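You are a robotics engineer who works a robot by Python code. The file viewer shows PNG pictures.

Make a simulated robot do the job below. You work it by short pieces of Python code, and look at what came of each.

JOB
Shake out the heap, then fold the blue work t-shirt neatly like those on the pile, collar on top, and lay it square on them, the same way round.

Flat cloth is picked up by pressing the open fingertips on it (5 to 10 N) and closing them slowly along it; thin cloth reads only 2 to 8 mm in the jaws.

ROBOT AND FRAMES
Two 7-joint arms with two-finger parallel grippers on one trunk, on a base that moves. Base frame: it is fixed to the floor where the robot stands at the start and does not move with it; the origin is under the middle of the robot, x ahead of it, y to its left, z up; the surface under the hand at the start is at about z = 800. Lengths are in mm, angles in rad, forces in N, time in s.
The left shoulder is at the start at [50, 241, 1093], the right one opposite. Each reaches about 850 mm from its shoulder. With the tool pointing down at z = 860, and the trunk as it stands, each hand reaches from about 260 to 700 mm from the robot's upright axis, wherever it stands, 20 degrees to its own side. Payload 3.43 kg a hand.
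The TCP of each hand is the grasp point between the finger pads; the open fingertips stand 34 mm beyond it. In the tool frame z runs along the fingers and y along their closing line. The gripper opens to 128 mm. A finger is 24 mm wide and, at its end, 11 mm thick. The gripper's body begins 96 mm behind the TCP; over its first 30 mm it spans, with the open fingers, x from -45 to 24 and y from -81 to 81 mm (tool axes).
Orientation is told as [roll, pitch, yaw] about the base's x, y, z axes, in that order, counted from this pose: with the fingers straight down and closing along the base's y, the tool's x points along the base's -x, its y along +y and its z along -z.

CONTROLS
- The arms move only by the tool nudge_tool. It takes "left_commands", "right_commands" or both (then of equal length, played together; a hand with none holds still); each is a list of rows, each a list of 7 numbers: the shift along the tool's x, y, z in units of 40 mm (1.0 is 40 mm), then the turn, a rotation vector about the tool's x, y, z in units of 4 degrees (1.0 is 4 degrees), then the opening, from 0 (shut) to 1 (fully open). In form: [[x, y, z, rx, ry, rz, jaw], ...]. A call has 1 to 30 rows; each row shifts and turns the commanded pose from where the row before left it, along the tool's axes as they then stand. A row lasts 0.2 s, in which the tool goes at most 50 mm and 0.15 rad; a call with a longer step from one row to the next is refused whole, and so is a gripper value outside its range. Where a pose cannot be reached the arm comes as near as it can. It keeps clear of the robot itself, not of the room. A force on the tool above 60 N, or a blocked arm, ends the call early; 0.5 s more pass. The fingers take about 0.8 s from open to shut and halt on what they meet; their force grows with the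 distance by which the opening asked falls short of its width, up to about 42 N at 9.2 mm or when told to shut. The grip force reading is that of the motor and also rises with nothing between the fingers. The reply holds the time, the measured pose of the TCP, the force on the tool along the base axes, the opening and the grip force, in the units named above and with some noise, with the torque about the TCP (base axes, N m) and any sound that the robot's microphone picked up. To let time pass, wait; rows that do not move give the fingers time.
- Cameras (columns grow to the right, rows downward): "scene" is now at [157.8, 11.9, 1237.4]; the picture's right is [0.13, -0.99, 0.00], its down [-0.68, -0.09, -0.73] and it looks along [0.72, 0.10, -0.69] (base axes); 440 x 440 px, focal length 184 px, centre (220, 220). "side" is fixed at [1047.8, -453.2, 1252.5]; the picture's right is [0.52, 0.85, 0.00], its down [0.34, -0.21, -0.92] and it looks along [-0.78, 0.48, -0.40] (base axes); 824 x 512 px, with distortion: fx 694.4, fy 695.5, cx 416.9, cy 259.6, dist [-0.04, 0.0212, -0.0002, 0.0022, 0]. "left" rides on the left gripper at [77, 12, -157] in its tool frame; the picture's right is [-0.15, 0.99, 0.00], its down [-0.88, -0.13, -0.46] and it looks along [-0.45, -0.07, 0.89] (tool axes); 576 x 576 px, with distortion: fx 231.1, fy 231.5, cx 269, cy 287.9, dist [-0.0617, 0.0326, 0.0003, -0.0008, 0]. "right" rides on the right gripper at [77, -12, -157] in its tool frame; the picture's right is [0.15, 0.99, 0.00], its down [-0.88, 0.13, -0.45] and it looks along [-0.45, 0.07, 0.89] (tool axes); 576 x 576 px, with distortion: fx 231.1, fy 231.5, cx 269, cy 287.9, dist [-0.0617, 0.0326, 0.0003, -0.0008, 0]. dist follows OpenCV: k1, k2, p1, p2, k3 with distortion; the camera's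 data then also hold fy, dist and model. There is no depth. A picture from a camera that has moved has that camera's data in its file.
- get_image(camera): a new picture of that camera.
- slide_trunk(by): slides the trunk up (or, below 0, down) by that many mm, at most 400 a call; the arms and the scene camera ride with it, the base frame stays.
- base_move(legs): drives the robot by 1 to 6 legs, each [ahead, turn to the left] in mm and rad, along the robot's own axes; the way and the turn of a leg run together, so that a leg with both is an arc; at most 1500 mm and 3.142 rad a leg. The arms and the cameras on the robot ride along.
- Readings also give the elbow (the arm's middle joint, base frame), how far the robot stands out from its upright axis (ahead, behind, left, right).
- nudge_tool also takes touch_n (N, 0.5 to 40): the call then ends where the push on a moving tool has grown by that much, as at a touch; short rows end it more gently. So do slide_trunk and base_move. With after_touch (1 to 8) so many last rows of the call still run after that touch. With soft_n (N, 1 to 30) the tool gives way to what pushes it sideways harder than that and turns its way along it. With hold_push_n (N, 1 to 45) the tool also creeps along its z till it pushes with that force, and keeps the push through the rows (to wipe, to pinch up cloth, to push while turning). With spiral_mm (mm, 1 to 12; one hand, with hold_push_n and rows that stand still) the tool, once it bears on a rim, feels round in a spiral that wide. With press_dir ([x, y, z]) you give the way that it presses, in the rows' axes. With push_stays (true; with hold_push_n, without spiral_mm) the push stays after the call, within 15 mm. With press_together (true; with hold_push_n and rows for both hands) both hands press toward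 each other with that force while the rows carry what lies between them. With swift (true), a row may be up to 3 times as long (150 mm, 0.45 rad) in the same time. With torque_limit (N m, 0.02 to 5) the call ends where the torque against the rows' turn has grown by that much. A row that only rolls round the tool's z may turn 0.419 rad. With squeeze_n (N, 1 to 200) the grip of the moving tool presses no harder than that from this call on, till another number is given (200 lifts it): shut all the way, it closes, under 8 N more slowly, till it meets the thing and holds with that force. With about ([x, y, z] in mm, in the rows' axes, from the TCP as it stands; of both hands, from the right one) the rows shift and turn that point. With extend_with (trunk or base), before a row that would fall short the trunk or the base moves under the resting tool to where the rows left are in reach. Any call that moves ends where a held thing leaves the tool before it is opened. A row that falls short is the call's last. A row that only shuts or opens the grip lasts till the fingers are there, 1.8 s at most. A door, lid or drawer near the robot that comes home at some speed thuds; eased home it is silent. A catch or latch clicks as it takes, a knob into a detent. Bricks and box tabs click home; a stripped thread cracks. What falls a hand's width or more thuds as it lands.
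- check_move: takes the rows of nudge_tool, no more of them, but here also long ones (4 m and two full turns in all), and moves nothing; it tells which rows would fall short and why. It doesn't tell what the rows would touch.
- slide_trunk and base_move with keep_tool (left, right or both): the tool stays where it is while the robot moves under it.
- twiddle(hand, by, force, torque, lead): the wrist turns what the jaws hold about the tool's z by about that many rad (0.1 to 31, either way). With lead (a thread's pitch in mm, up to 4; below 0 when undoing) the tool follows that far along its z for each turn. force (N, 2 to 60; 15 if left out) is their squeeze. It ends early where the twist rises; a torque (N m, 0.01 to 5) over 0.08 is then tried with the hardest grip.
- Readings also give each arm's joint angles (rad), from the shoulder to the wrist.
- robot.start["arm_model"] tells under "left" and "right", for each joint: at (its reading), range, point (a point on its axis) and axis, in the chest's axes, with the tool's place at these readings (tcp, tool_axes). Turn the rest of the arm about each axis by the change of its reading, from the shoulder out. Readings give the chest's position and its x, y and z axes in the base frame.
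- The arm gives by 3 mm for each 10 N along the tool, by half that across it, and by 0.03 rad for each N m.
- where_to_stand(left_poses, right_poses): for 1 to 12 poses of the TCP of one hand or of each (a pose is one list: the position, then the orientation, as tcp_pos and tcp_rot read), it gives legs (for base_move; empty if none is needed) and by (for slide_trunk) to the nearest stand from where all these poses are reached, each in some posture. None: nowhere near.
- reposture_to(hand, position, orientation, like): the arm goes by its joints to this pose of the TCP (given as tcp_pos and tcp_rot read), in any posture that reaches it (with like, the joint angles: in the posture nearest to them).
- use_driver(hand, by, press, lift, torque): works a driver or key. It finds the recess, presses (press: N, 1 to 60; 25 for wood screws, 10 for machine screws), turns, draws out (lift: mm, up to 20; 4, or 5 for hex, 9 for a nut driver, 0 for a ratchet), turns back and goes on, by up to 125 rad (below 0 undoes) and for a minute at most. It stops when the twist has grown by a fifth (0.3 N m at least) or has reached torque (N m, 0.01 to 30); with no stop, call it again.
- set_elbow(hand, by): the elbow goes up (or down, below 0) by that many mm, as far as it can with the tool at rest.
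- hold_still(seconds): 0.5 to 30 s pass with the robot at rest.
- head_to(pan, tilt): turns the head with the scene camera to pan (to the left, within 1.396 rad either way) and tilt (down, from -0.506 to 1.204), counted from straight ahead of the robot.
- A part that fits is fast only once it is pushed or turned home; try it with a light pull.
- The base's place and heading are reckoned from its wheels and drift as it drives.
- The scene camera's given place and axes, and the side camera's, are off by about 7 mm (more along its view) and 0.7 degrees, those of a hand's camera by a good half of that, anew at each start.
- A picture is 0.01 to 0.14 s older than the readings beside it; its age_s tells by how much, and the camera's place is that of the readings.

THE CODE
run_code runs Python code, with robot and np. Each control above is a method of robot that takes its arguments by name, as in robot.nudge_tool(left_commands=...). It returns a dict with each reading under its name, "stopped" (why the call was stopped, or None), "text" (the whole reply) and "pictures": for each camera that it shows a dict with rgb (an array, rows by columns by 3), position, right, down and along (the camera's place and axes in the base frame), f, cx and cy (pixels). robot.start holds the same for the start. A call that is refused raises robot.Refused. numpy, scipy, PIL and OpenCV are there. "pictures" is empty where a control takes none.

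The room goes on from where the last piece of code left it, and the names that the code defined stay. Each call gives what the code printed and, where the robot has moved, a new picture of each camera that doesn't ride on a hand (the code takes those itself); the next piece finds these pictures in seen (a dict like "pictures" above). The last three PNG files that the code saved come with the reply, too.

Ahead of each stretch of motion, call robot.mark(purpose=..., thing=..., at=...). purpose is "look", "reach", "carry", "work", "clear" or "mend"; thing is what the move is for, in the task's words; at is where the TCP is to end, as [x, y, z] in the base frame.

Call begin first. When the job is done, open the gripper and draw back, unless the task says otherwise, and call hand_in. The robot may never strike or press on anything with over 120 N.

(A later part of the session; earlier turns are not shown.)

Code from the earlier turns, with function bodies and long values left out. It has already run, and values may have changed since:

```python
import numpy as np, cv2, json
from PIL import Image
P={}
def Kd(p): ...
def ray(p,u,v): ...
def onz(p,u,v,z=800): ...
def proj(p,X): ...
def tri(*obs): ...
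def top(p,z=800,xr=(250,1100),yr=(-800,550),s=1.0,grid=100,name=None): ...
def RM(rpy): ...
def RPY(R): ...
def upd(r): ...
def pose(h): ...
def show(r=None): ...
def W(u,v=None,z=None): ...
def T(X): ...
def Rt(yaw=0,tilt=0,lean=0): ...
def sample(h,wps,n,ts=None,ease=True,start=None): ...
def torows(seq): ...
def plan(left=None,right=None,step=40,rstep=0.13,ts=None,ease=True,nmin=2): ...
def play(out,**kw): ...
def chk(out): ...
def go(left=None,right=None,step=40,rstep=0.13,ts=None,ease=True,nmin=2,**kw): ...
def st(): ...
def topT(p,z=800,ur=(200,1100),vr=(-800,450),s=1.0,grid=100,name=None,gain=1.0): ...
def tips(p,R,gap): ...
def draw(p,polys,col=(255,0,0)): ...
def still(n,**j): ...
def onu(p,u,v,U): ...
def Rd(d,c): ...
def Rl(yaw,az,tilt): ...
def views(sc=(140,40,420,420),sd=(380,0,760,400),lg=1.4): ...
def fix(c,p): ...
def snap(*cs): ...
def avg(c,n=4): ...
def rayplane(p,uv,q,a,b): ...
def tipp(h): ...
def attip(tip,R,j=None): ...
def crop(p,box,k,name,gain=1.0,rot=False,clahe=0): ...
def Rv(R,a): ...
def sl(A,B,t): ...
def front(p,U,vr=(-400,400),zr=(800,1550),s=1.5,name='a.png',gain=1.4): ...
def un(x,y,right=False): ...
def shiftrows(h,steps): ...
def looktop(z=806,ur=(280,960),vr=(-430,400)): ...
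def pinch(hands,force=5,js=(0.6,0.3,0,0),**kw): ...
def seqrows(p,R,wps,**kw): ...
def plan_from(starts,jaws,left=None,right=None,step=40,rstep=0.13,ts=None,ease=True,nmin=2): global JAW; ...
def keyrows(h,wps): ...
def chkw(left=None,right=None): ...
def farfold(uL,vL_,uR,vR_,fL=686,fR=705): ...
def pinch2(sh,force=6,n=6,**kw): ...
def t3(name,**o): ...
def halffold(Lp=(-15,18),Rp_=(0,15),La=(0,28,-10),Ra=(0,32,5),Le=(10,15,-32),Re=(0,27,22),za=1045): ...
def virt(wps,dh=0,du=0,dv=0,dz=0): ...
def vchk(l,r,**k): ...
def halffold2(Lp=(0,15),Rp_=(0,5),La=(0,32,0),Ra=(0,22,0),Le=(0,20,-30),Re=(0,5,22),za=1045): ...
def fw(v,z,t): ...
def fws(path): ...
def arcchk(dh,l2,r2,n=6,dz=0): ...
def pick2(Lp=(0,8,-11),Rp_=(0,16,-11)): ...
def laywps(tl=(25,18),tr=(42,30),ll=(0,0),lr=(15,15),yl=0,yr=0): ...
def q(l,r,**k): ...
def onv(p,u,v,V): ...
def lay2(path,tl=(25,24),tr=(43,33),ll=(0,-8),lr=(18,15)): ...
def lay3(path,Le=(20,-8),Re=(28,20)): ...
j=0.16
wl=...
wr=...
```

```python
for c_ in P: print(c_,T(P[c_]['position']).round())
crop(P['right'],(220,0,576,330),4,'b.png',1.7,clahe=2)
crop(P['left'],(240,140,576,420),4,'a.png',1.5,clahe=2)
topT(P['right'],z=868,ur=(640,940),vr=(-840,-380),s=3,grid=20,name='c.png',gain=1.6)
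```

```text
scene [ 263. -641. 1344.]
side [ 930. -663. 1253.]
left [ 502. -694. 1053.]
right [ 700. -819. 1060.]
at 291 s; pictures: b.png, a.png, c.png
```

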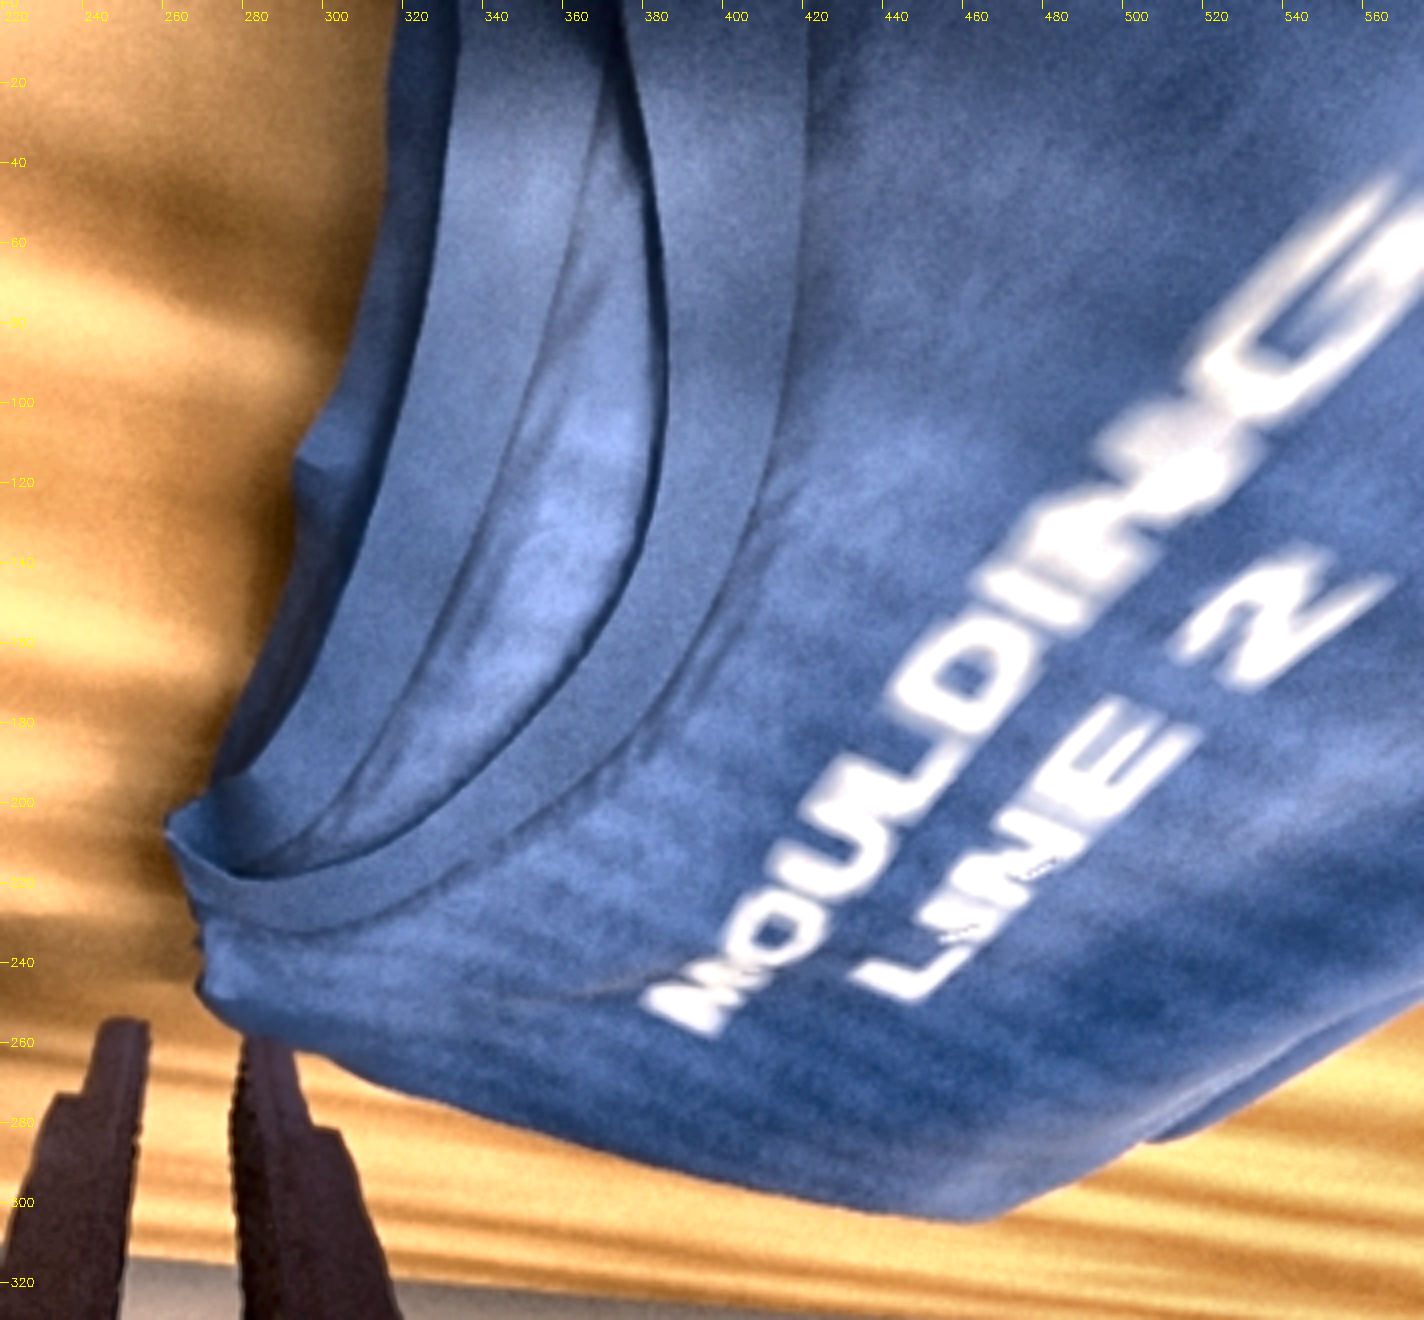

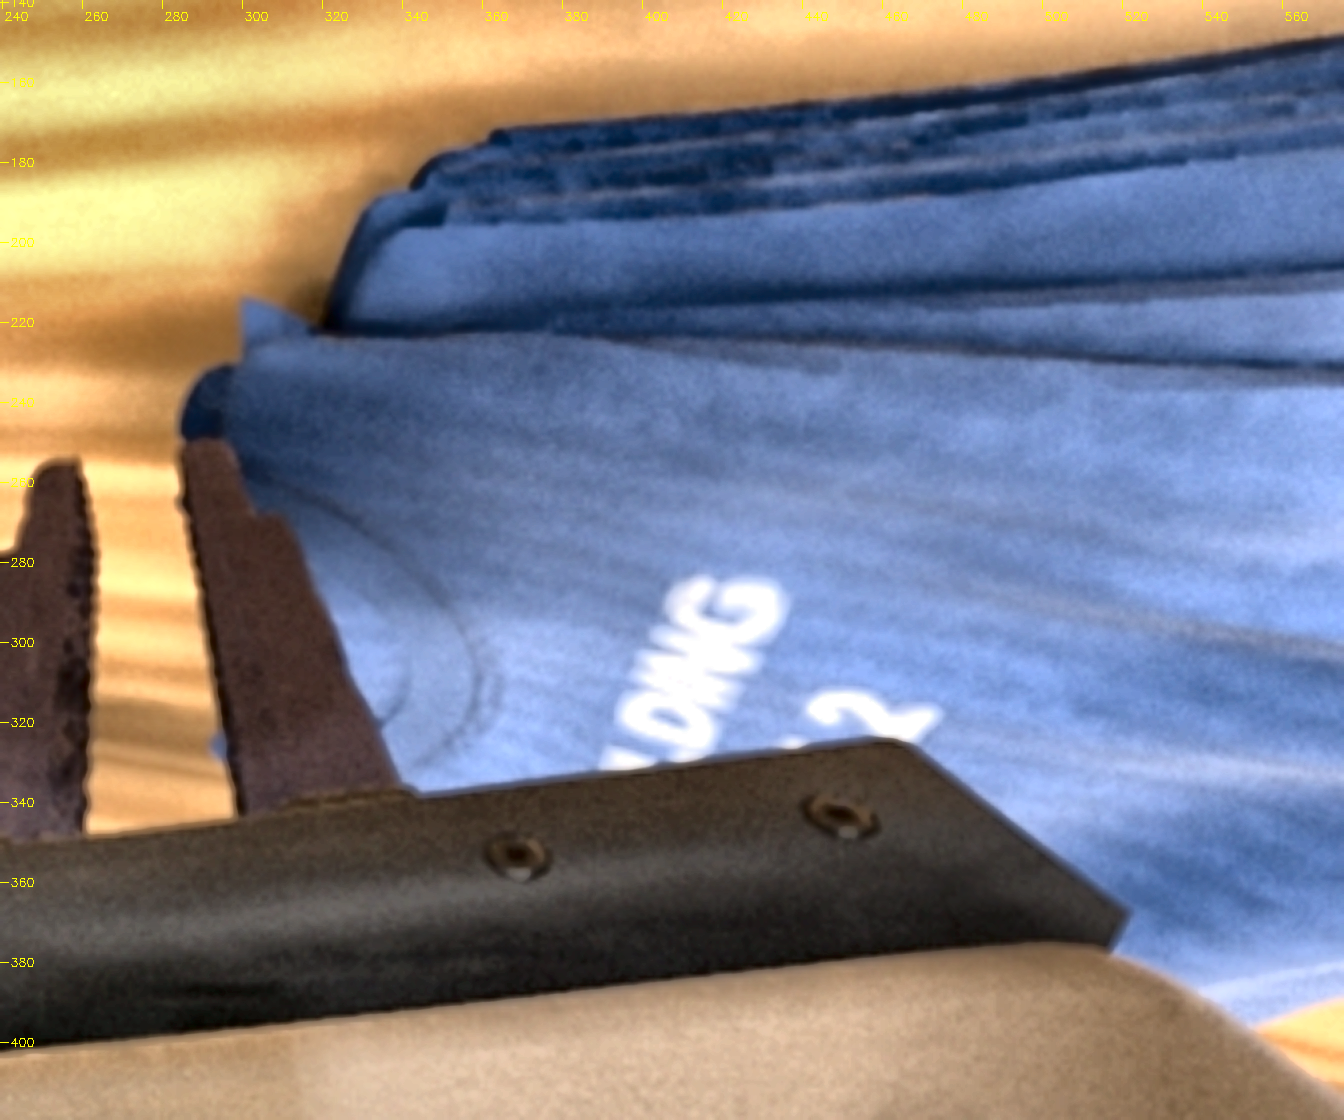

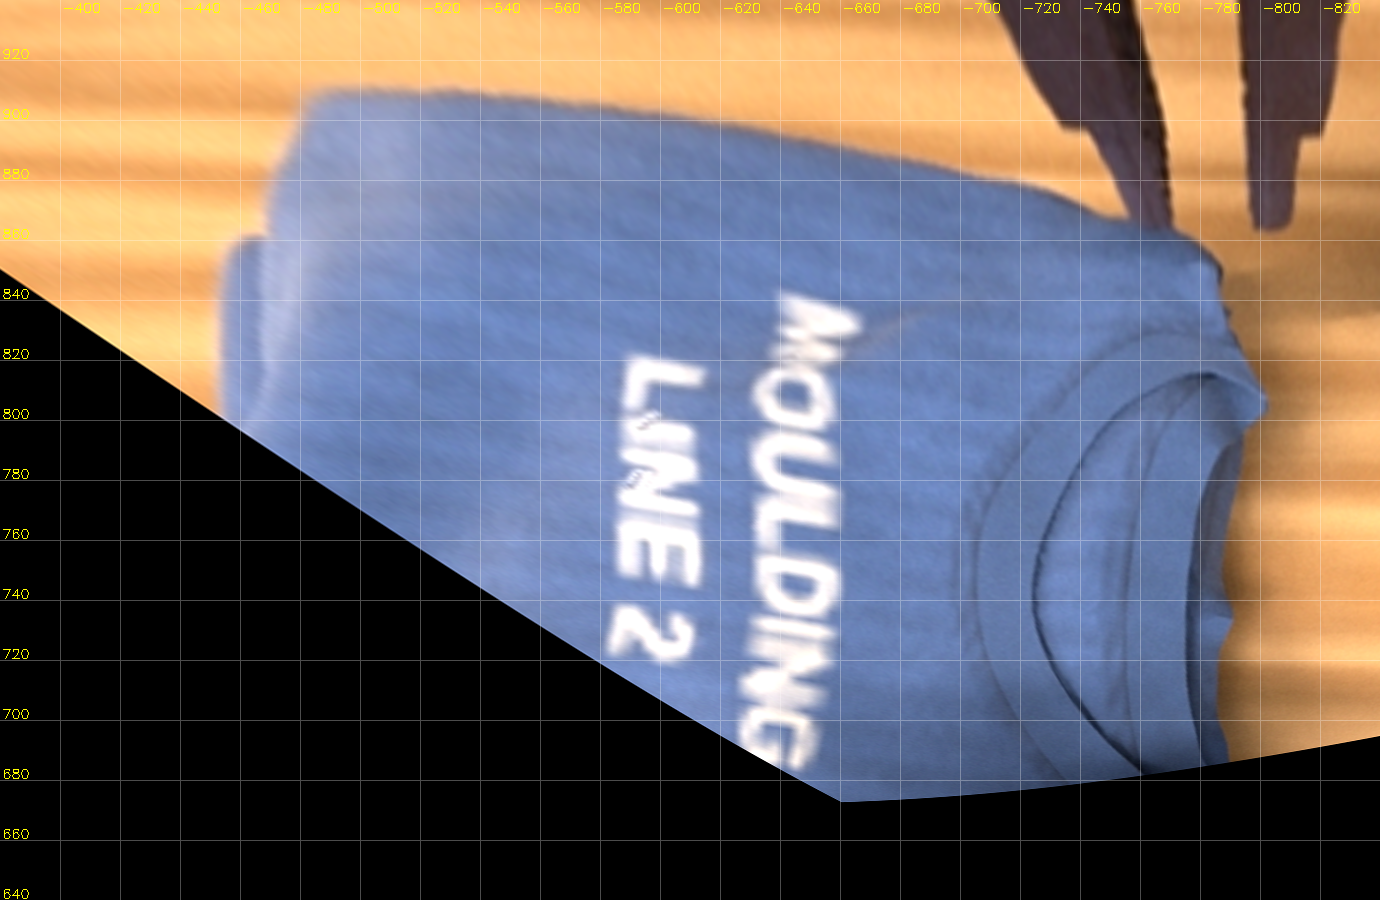

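```python
RLs=Rt(0,16,0); RRs=Rt(28,30,0); j=0.16
wl=[attip(W(648,-700,930),Rt(0,18,-15),j),attip(W(672,-505,925),RLs,j)]
wr=[attip(W(842,-715,930),Rt(7,24,5),j),attip(W(846,-520,925),RRs,j)]
ext_l=[attip(W(675,-502,856),RLs,j),attip(W(655,-460,856),RLs,j)]; ext_r=[attip(W(850,-518,858),RRs,j),attip(W(830,-455,858),RRs,j)]
if chkw(wl+ext_l,wr+ext_r):
    robot.mark(purpose='mend',thing='slide the folded blue work t-shirt square on the pile',at=list(map(float,ext_l[0][0])))
    go(wl,wr,step=35,nmin=8); st()
    for c_ in ['left','right','side','scene']: avg(c_,4)
    topT(P['left'],z=866,ur=(560,940),vr=(-820,-360),s=2.6,grid=20,name='a.png',gain=1.5)
    topT(P['right'],z=866,ur=(560,940),vr=(-820,-360),s=2.6,grid=20,name='b.png',gain=1.5)
    crop(P['scene'],(160,120,340,270),7,'c.png',1.6,clahe=2)
```

```text
every row is in reach
left uvz [ 664.9 -504.8  957.5] dir [ 0.28 -0.   -0.96] close [ 0.01  1.   -0.  ] F [-0.6 -2.8  0.3] gap 19.8 gf 0.0 q [1.541, 0.168, -1.634, 1.276, -1.777, 1.293, -2.351]
right uvz [ 831.6 -527.5  954.3] dir [ 0.44  0.23 -0.87] close [-0.47  0.88  0.  ] F [ 0.8 -1.  -0.6] gap 20.1 gf 0.1 q [1.546, 0.162, -1.763, 0.836, -1.765, 0.972, -2.496]
t 293.5 base [267.6, -651.3, 0.562] chest [267.0, -650.1, 1216.4] stopped None
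at 293 s; pictures: scene, side, a.png, b.png, c.png
```

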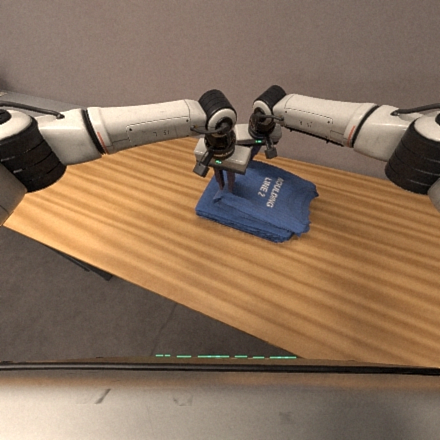

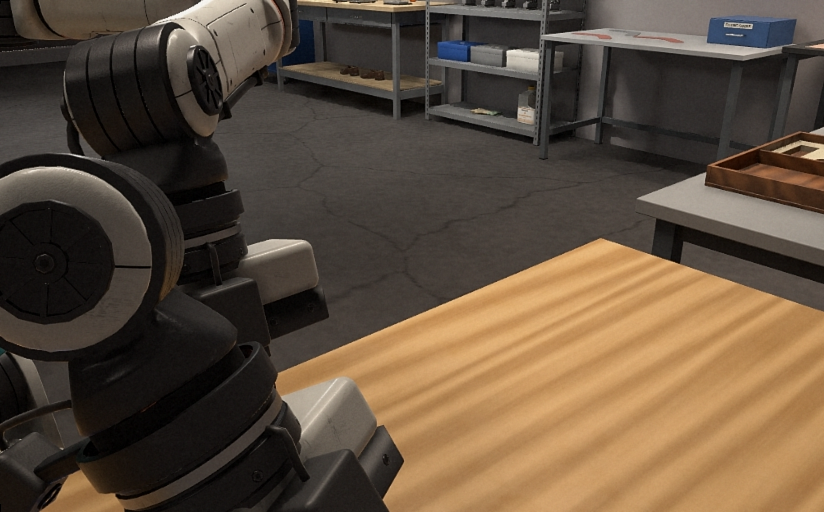

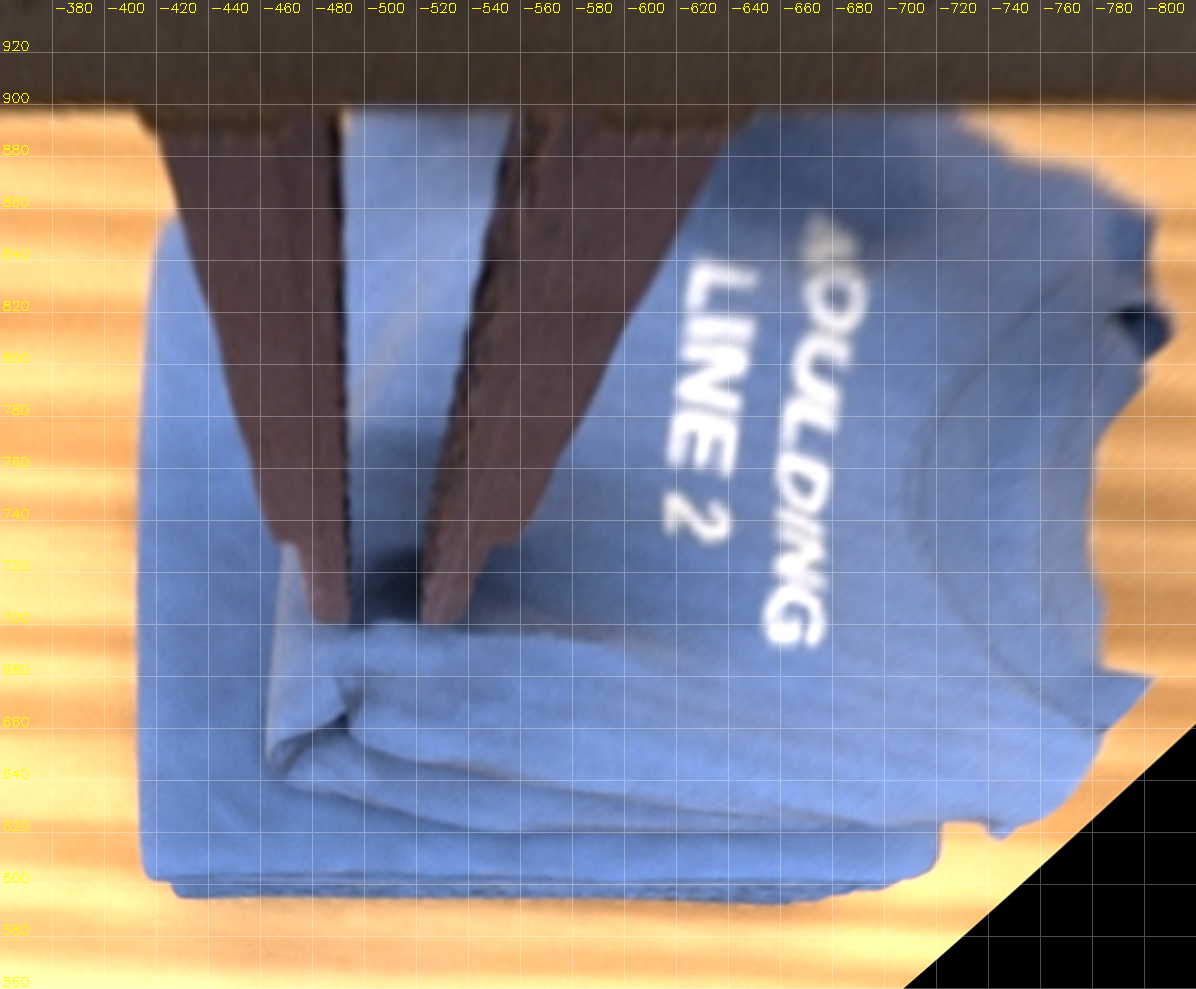

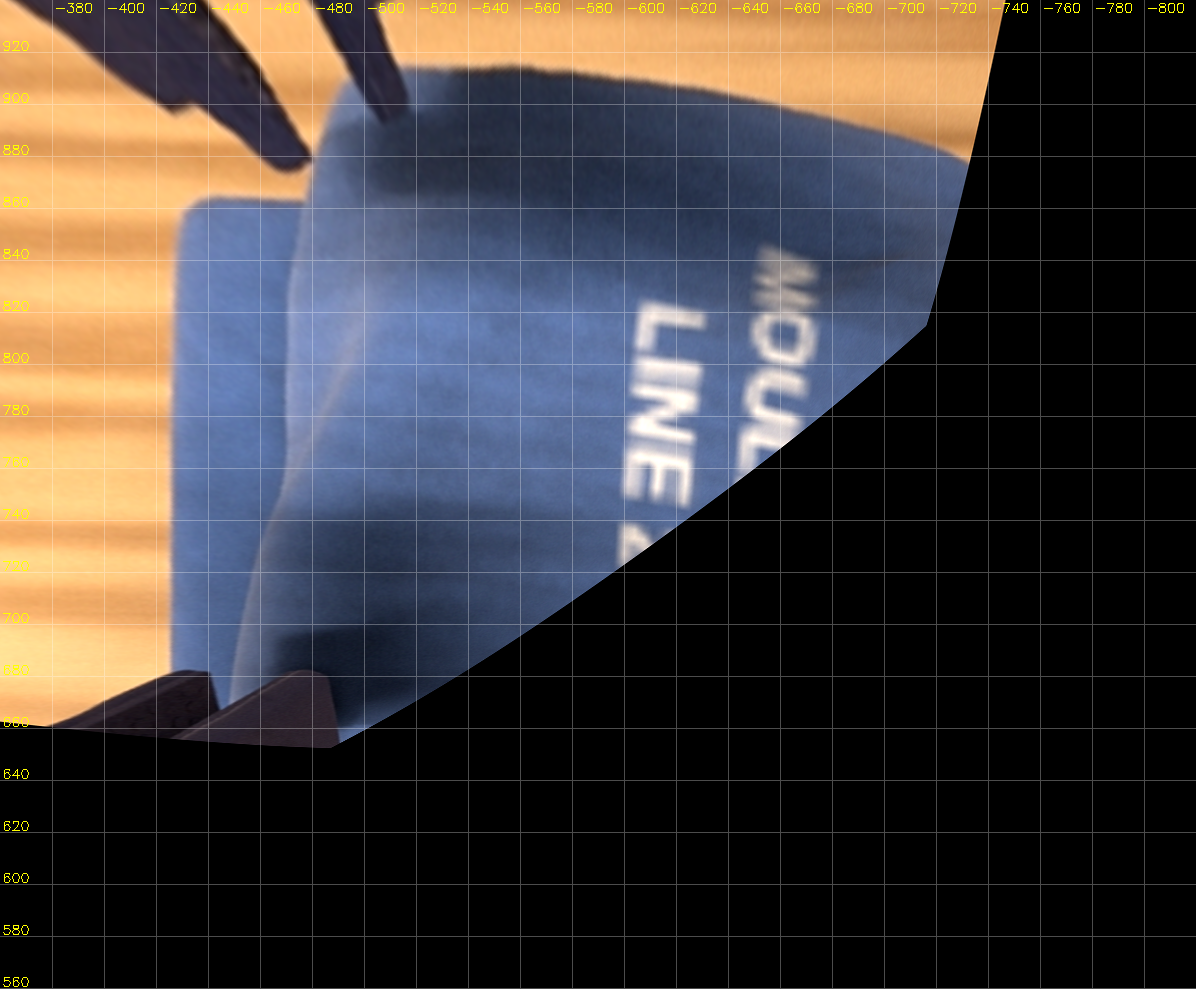

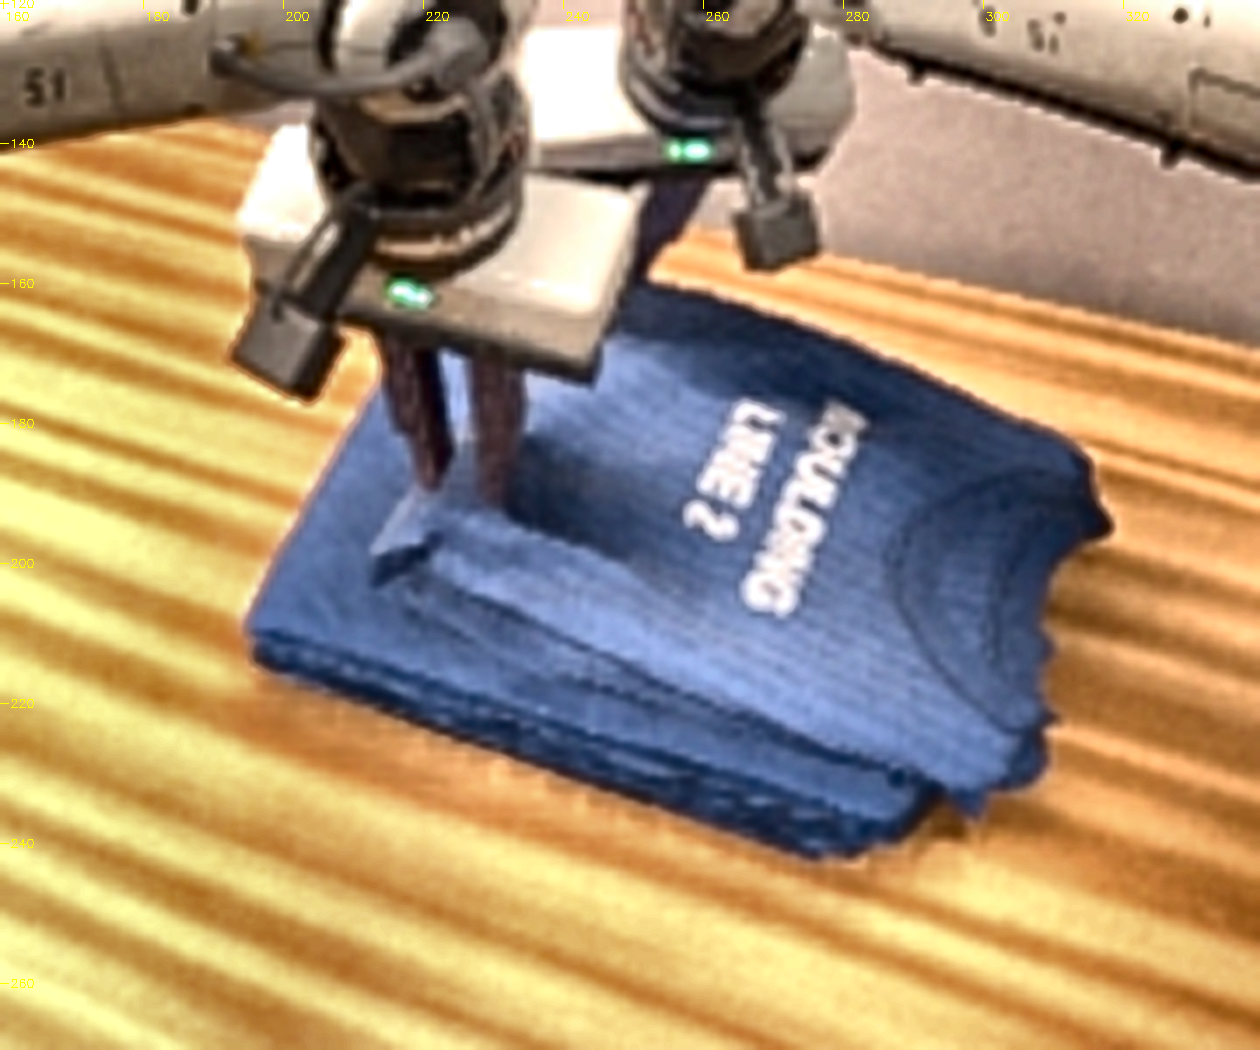

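```python
wl=[attip(W(670,-496,882),RLs,j)]; wr=[attip(W(860,-519,890),RRs,j)]
go(wl,wr,step=14,nmin=4)
wl=[attip(W(670,-496,856),RLs,j)]; wr=[attip(W(862,-518,862),RRs,j)]
go(wl,wr,step=4,ease=False,touch_n=5); st(); print(T(tipp('left')),T(tipp('right')))
for c_ in ['left','right','scene']: avg(c_,3)
crop(P['scene'],(160,120,340,270),7,'c.png',1.6,clahe=2)
Image.fromarray(cv2.resize(np.clip(np.hstack([P['left']['rgb'],P['right']['rgb']])*1.4,0,255).astype(np.uint8),None,fx=1.6,fy=1.6,interpolation=cv2.INTER_CUBIC)).save('b.png')
```

```text
STOPPED stopped in row 6 (left hand): the force on the tool changed by as much as was asked; the commanded pose now lies on the row's line, as far along as the tool got
left uvz [ 660.  -496.1  906. ] dir [ 0.28  0.   -0.96] close [-0.  1.  0.] F [-3.1 -0.3  3.4] gap 19.8 gf 0.0 q [1.463, 0.182, -1.684, 1.271, -1.841, 1.215, -2.335]
right uvz [ 845.1 -526.8  907. ] dir [ 0.45  0.24 -0.86] close [-0.47  0.88  0.  ] F [1.4 0.8 1.2] gap 20.1 gf 0.2 q [1.447, 0.086, -1.763, 0.651, -1.761, 0.881, -2.587]
t 296.6 base [267.6, -651.3, 0.562] chest [266.3, -650.4, 1216.3] stopped stopped in row 6 (left hand): the force on the tool changed by as much as was asked; the commanded pose now lies on the row's line, as far along as the tool got
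[ 669.52201836 -496.00220361  873.35271155] [ 860.2948576  -518.78244747  877.64738614]
at 297 s; pictures: scene, side, c.png, b.png
```

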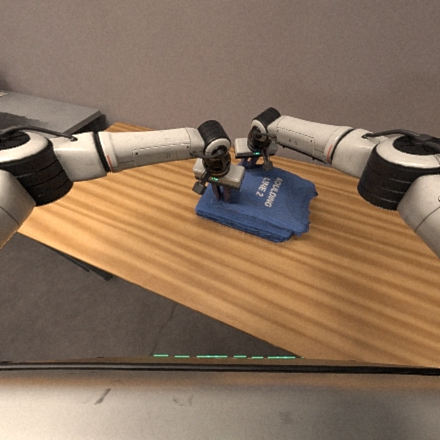

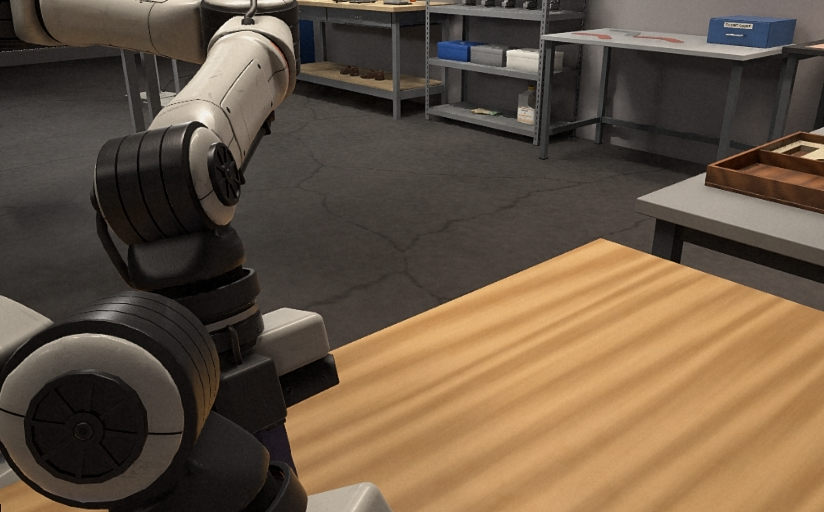

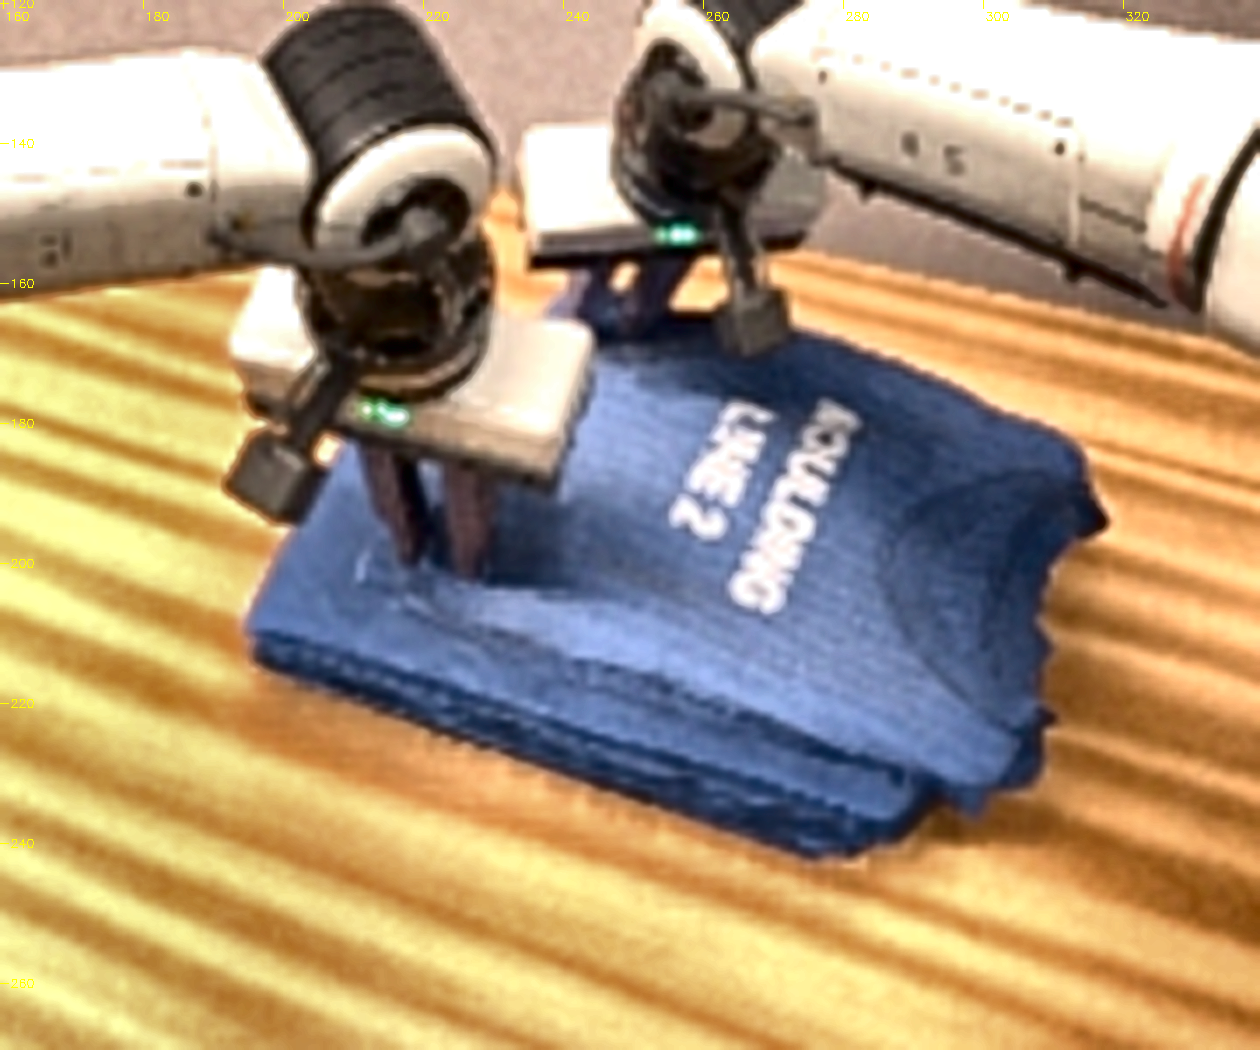

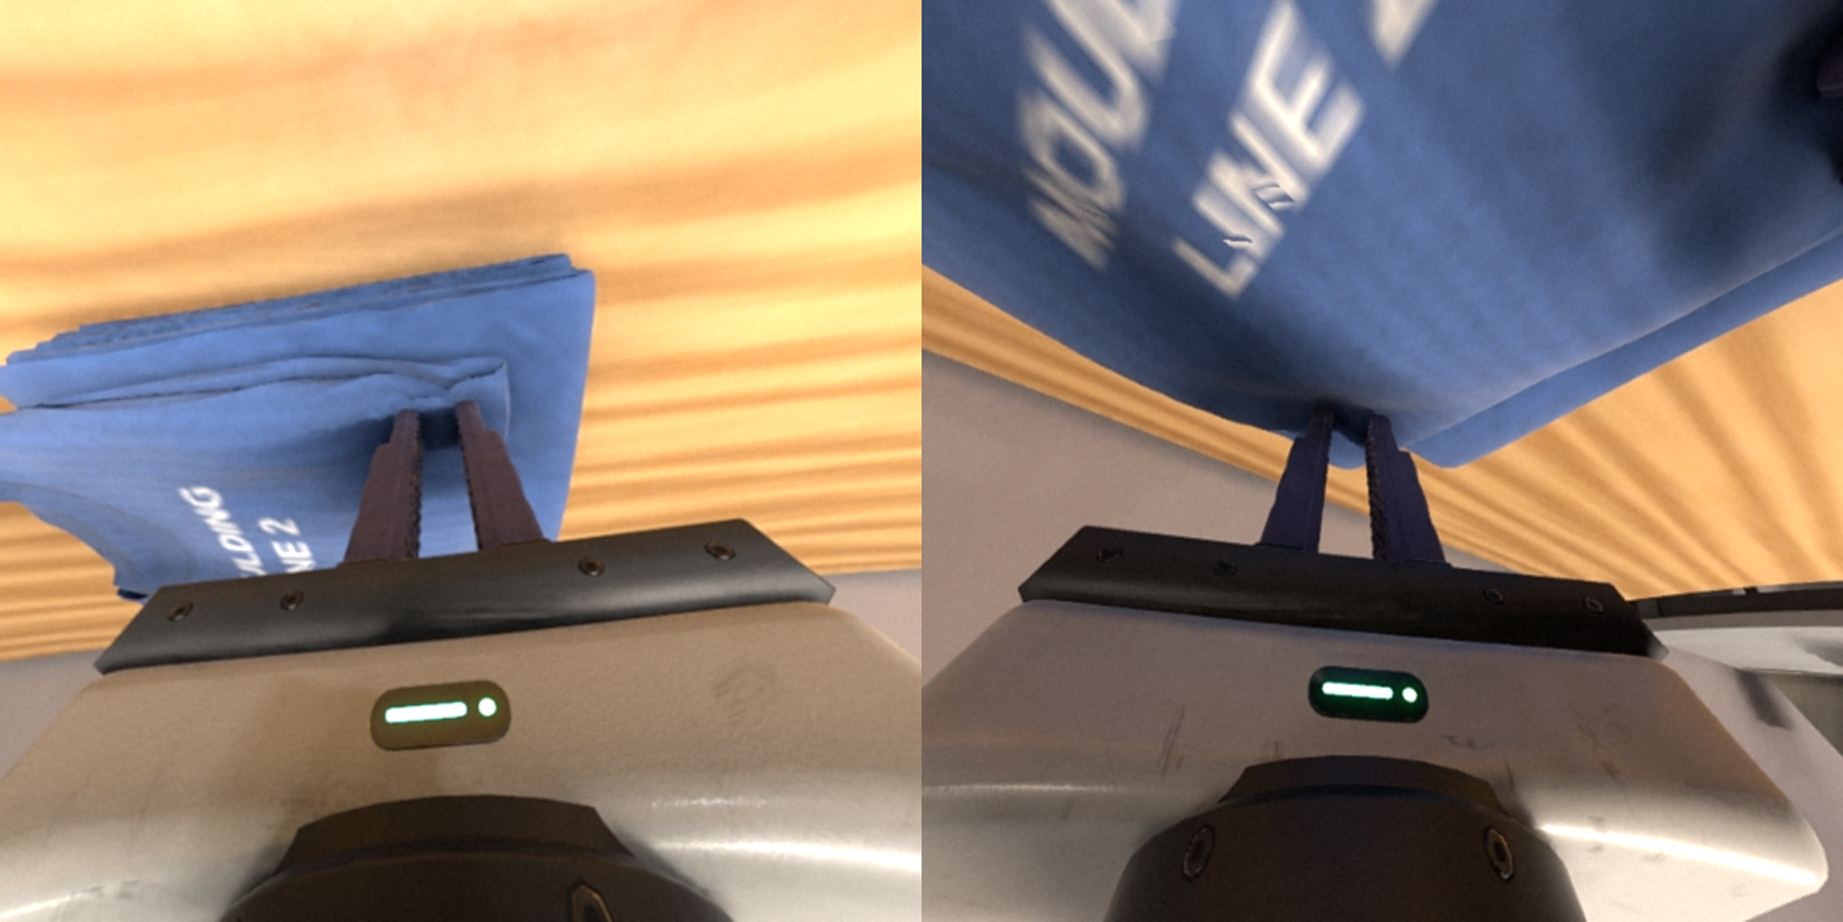

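```python
play({h:[[0,0,0,0,0,0,j]]*4 for h in('left','right')},hold_push_n=4); st()
sL=T(tipp('left')); sR=T(tipp('right')); print(sL,sR)
dL=np.array([-26,46,0.]); dR=np.array([-25,63,0.])
snap(); before={c_:P[c_] for c_ in P}
def drag(t): return [attip(W(sL+dL*t-[0,0,0.7]),RLs,j)],[attip(W(sR+dR*t-[0,0,0.7]),RRs,j)]
wl,wr=drag(0.35)
if chkw(wl+drag(1)[0],wr+drag(1)[1]):
    go(wl,wr,step=7,nmin=5); st()
    for c_ in ['left','right','scene']: avg(c_,4)
    topT(before['left'],z=868,ur=(570,800),vr=(-820,-380),s=3,grid=20,name='a.png',gain=1.5)
    topT(P['left'],z=868,ur=(570,800),vr=(-820,-380),s=3,grid=20,name='b.png',gain=1.5)
    crop(P['scene'],(160,120,340,270),7,'c.png',1.6,clahe=2)
```

```text
left uvz [ 660.  -496.1  906.1] dir [ 0.28  0.   -0.96] close [-0.  1.  0.] F [-3.  -0.2  3.2] gap 19.8 gf 0.1 q [1.463, 0.18, -1.684, 1.271, -1.841, 1.213, -2.335]
right uvz [ 846.7 -525.9  904.8] dir [ 0.45  0.24 -0.86] close [-0.47  0.88  0.  ] F [-1.  -1.   3.9] gap 20.1 gf 0.5 q [1.438, 0.07, -1.756, 0.614, -1.751, 0.878, -2.611]
t 297.7 base [267.6, -651.3, 0.562] chest [266.2, -650.6, 1216.4] stopped None
[ 669.52201836 -496.00220361  873.45271155] [ 861.91513375 -517.90227407  875.44738614]
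every row is in reach
left uvz [ 651.  -480.9  905. ] dir [ 0.27 -0.   -0.96] close [ 0.  1. -0.] F [-0.8 -0.7  2.5] gap 19.8 gf 0.1 q [1.463, 0.237, -1.686, 1.325, -1.838, 1.21, -2.34]
right uvz [ 839.3 -505.3  903.7] dir [ 0.44  0.23 -0.87] close [-0.47  0.88 -0.  ] F [ 2.  -2.2  2.7] gap 20.1 gf 0.2 q [1.428, -0.016, -1.747, 0.511, -1.737, 0.89, -2.644]
t 299.5 base [267.6, -651.3, 0.562] chest [266.6, -650.6, 1216.4] stopped None
at 300 s; pictures: scene, side, a.png, b.png, c.png
```

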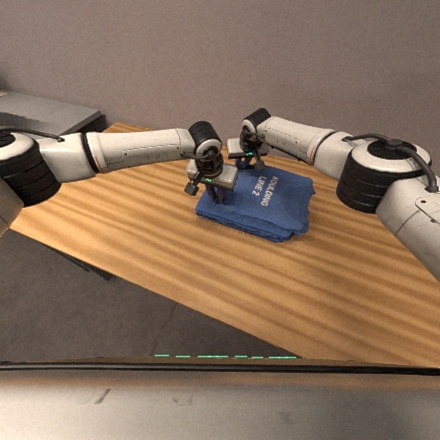

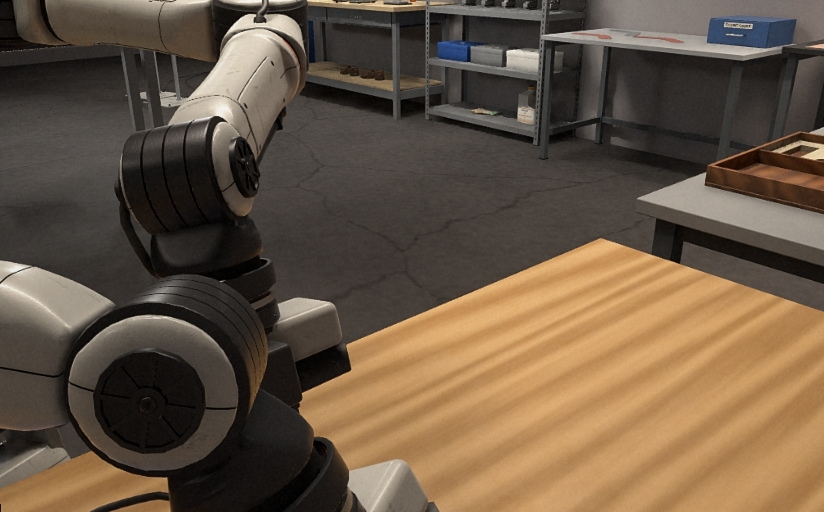

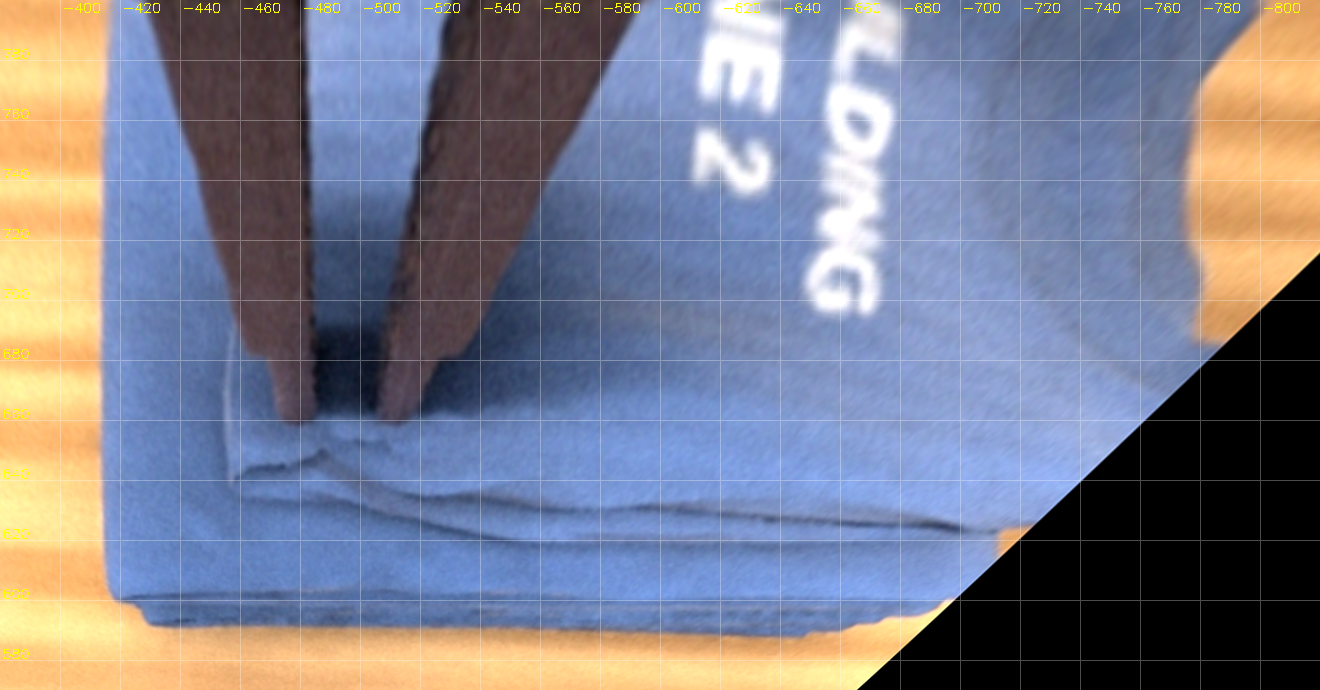

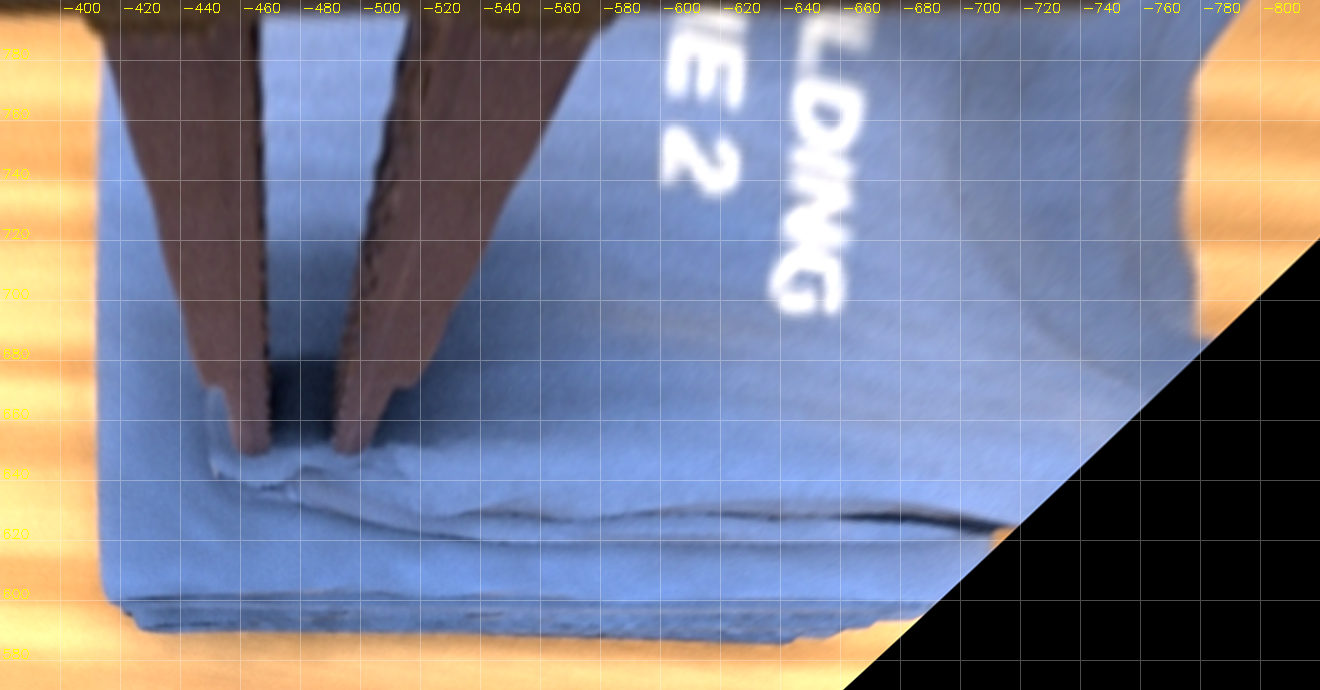

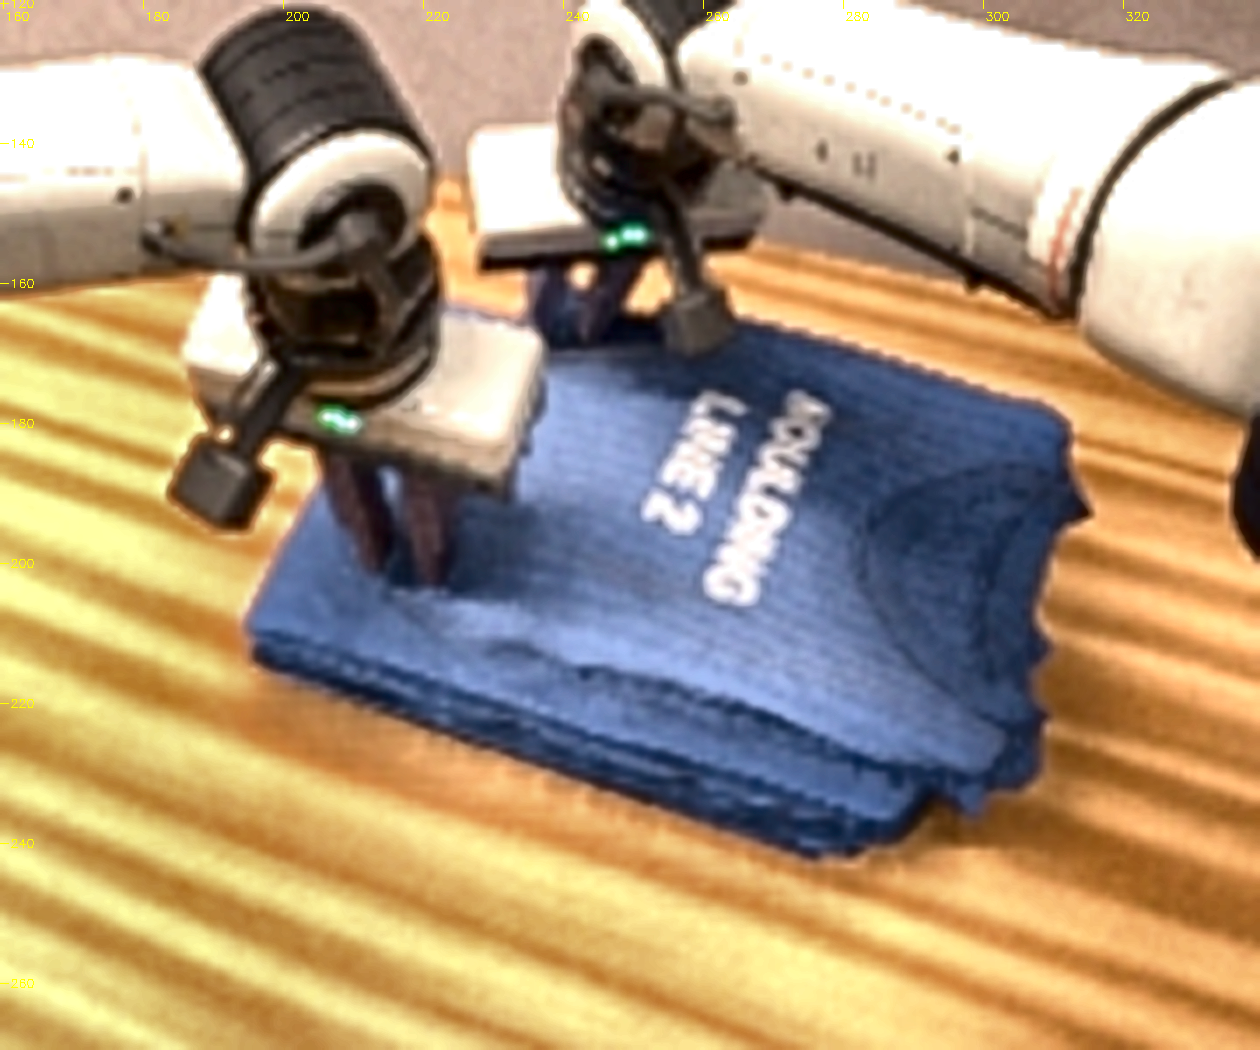

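```python
JP=0.35; RLq=Rt(-5,24,-9); RRq=Rt(12,28,4)
tl=T(tipp('left')); tr=T(tipp('right'))
wl=[attip(W(tl+[0,0,30]),RLs,0.2),attip(W(755,-478,915),RLq,JP)]
wr=[attip(W(tr+[-4,-6,34]),RRs,j),attip(W(832,-655,935),RRq,j)]
extl=[attip(W(765,-478,866),RLq,JP),attip(W(738,-415,866),Rt(0,24,-9),0)]
if chkw(wl+extl,wr+wr[-1:]*2):
    robot.mark(purpose='mend',thing='fold edge of the blue work t-shirt',at=list(map(float,extl[0][0])))
    go(wl,wr,step=28,ts=np.array([0.3,1.]),nmin=8); st()
    for c_ in ['left','right','scene']: avg(c_,4)
    for c_ in P: print(c_,T(P[c_]['position']).round())
    topT(P['left'],z=872,ur=(570,940),vr=(-820,-360),s=2.6,grid=20,name='a.png',gain=1.5)
    topT(P['right'],z=872,ur=(570,940),vr=(-820,-360),s=2.6,grid=20,name='b.png',gain=1.5)
    crop(P['scene'],(160,120,340,270),7,'c.png',1.6,clahe=2)
```

```text
every row is in reach
left uvz [ 742.6 -470.8  944.3] dir [ 0.38 -0.2  -0.9 ] close [ 0.15  0.98 -0.15] F [-3.5 -1.8  0.3] gap 44.2 gf 0.0 q [1.442, 0.136, -1.527, 0.901, -1.66, 1.07, -2.857]
right uvz [ 816.6 -659.   963.4] dir [ 0.45  0.16 -0.88] close [-0.24  0.97  0.06] F [1.6 1.1 0.9] gap 20.1 gf 0.1 q [1.625, 0.576, -1.808, 1.344, -1.862, 1.038, -2.128]
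t 302.8 base [267.6, -651.3, 0.562] chest [266.9, -650.1, 1216.4] stopped None
scene [ 263. -641. 1345.]
side [ 930. -663. 1253.]
left [ 614. -422. 1053.]
right [ 682. -711. 1063.]
at 303 s; pictures: scene, side, a.png, b.png, c.png
```

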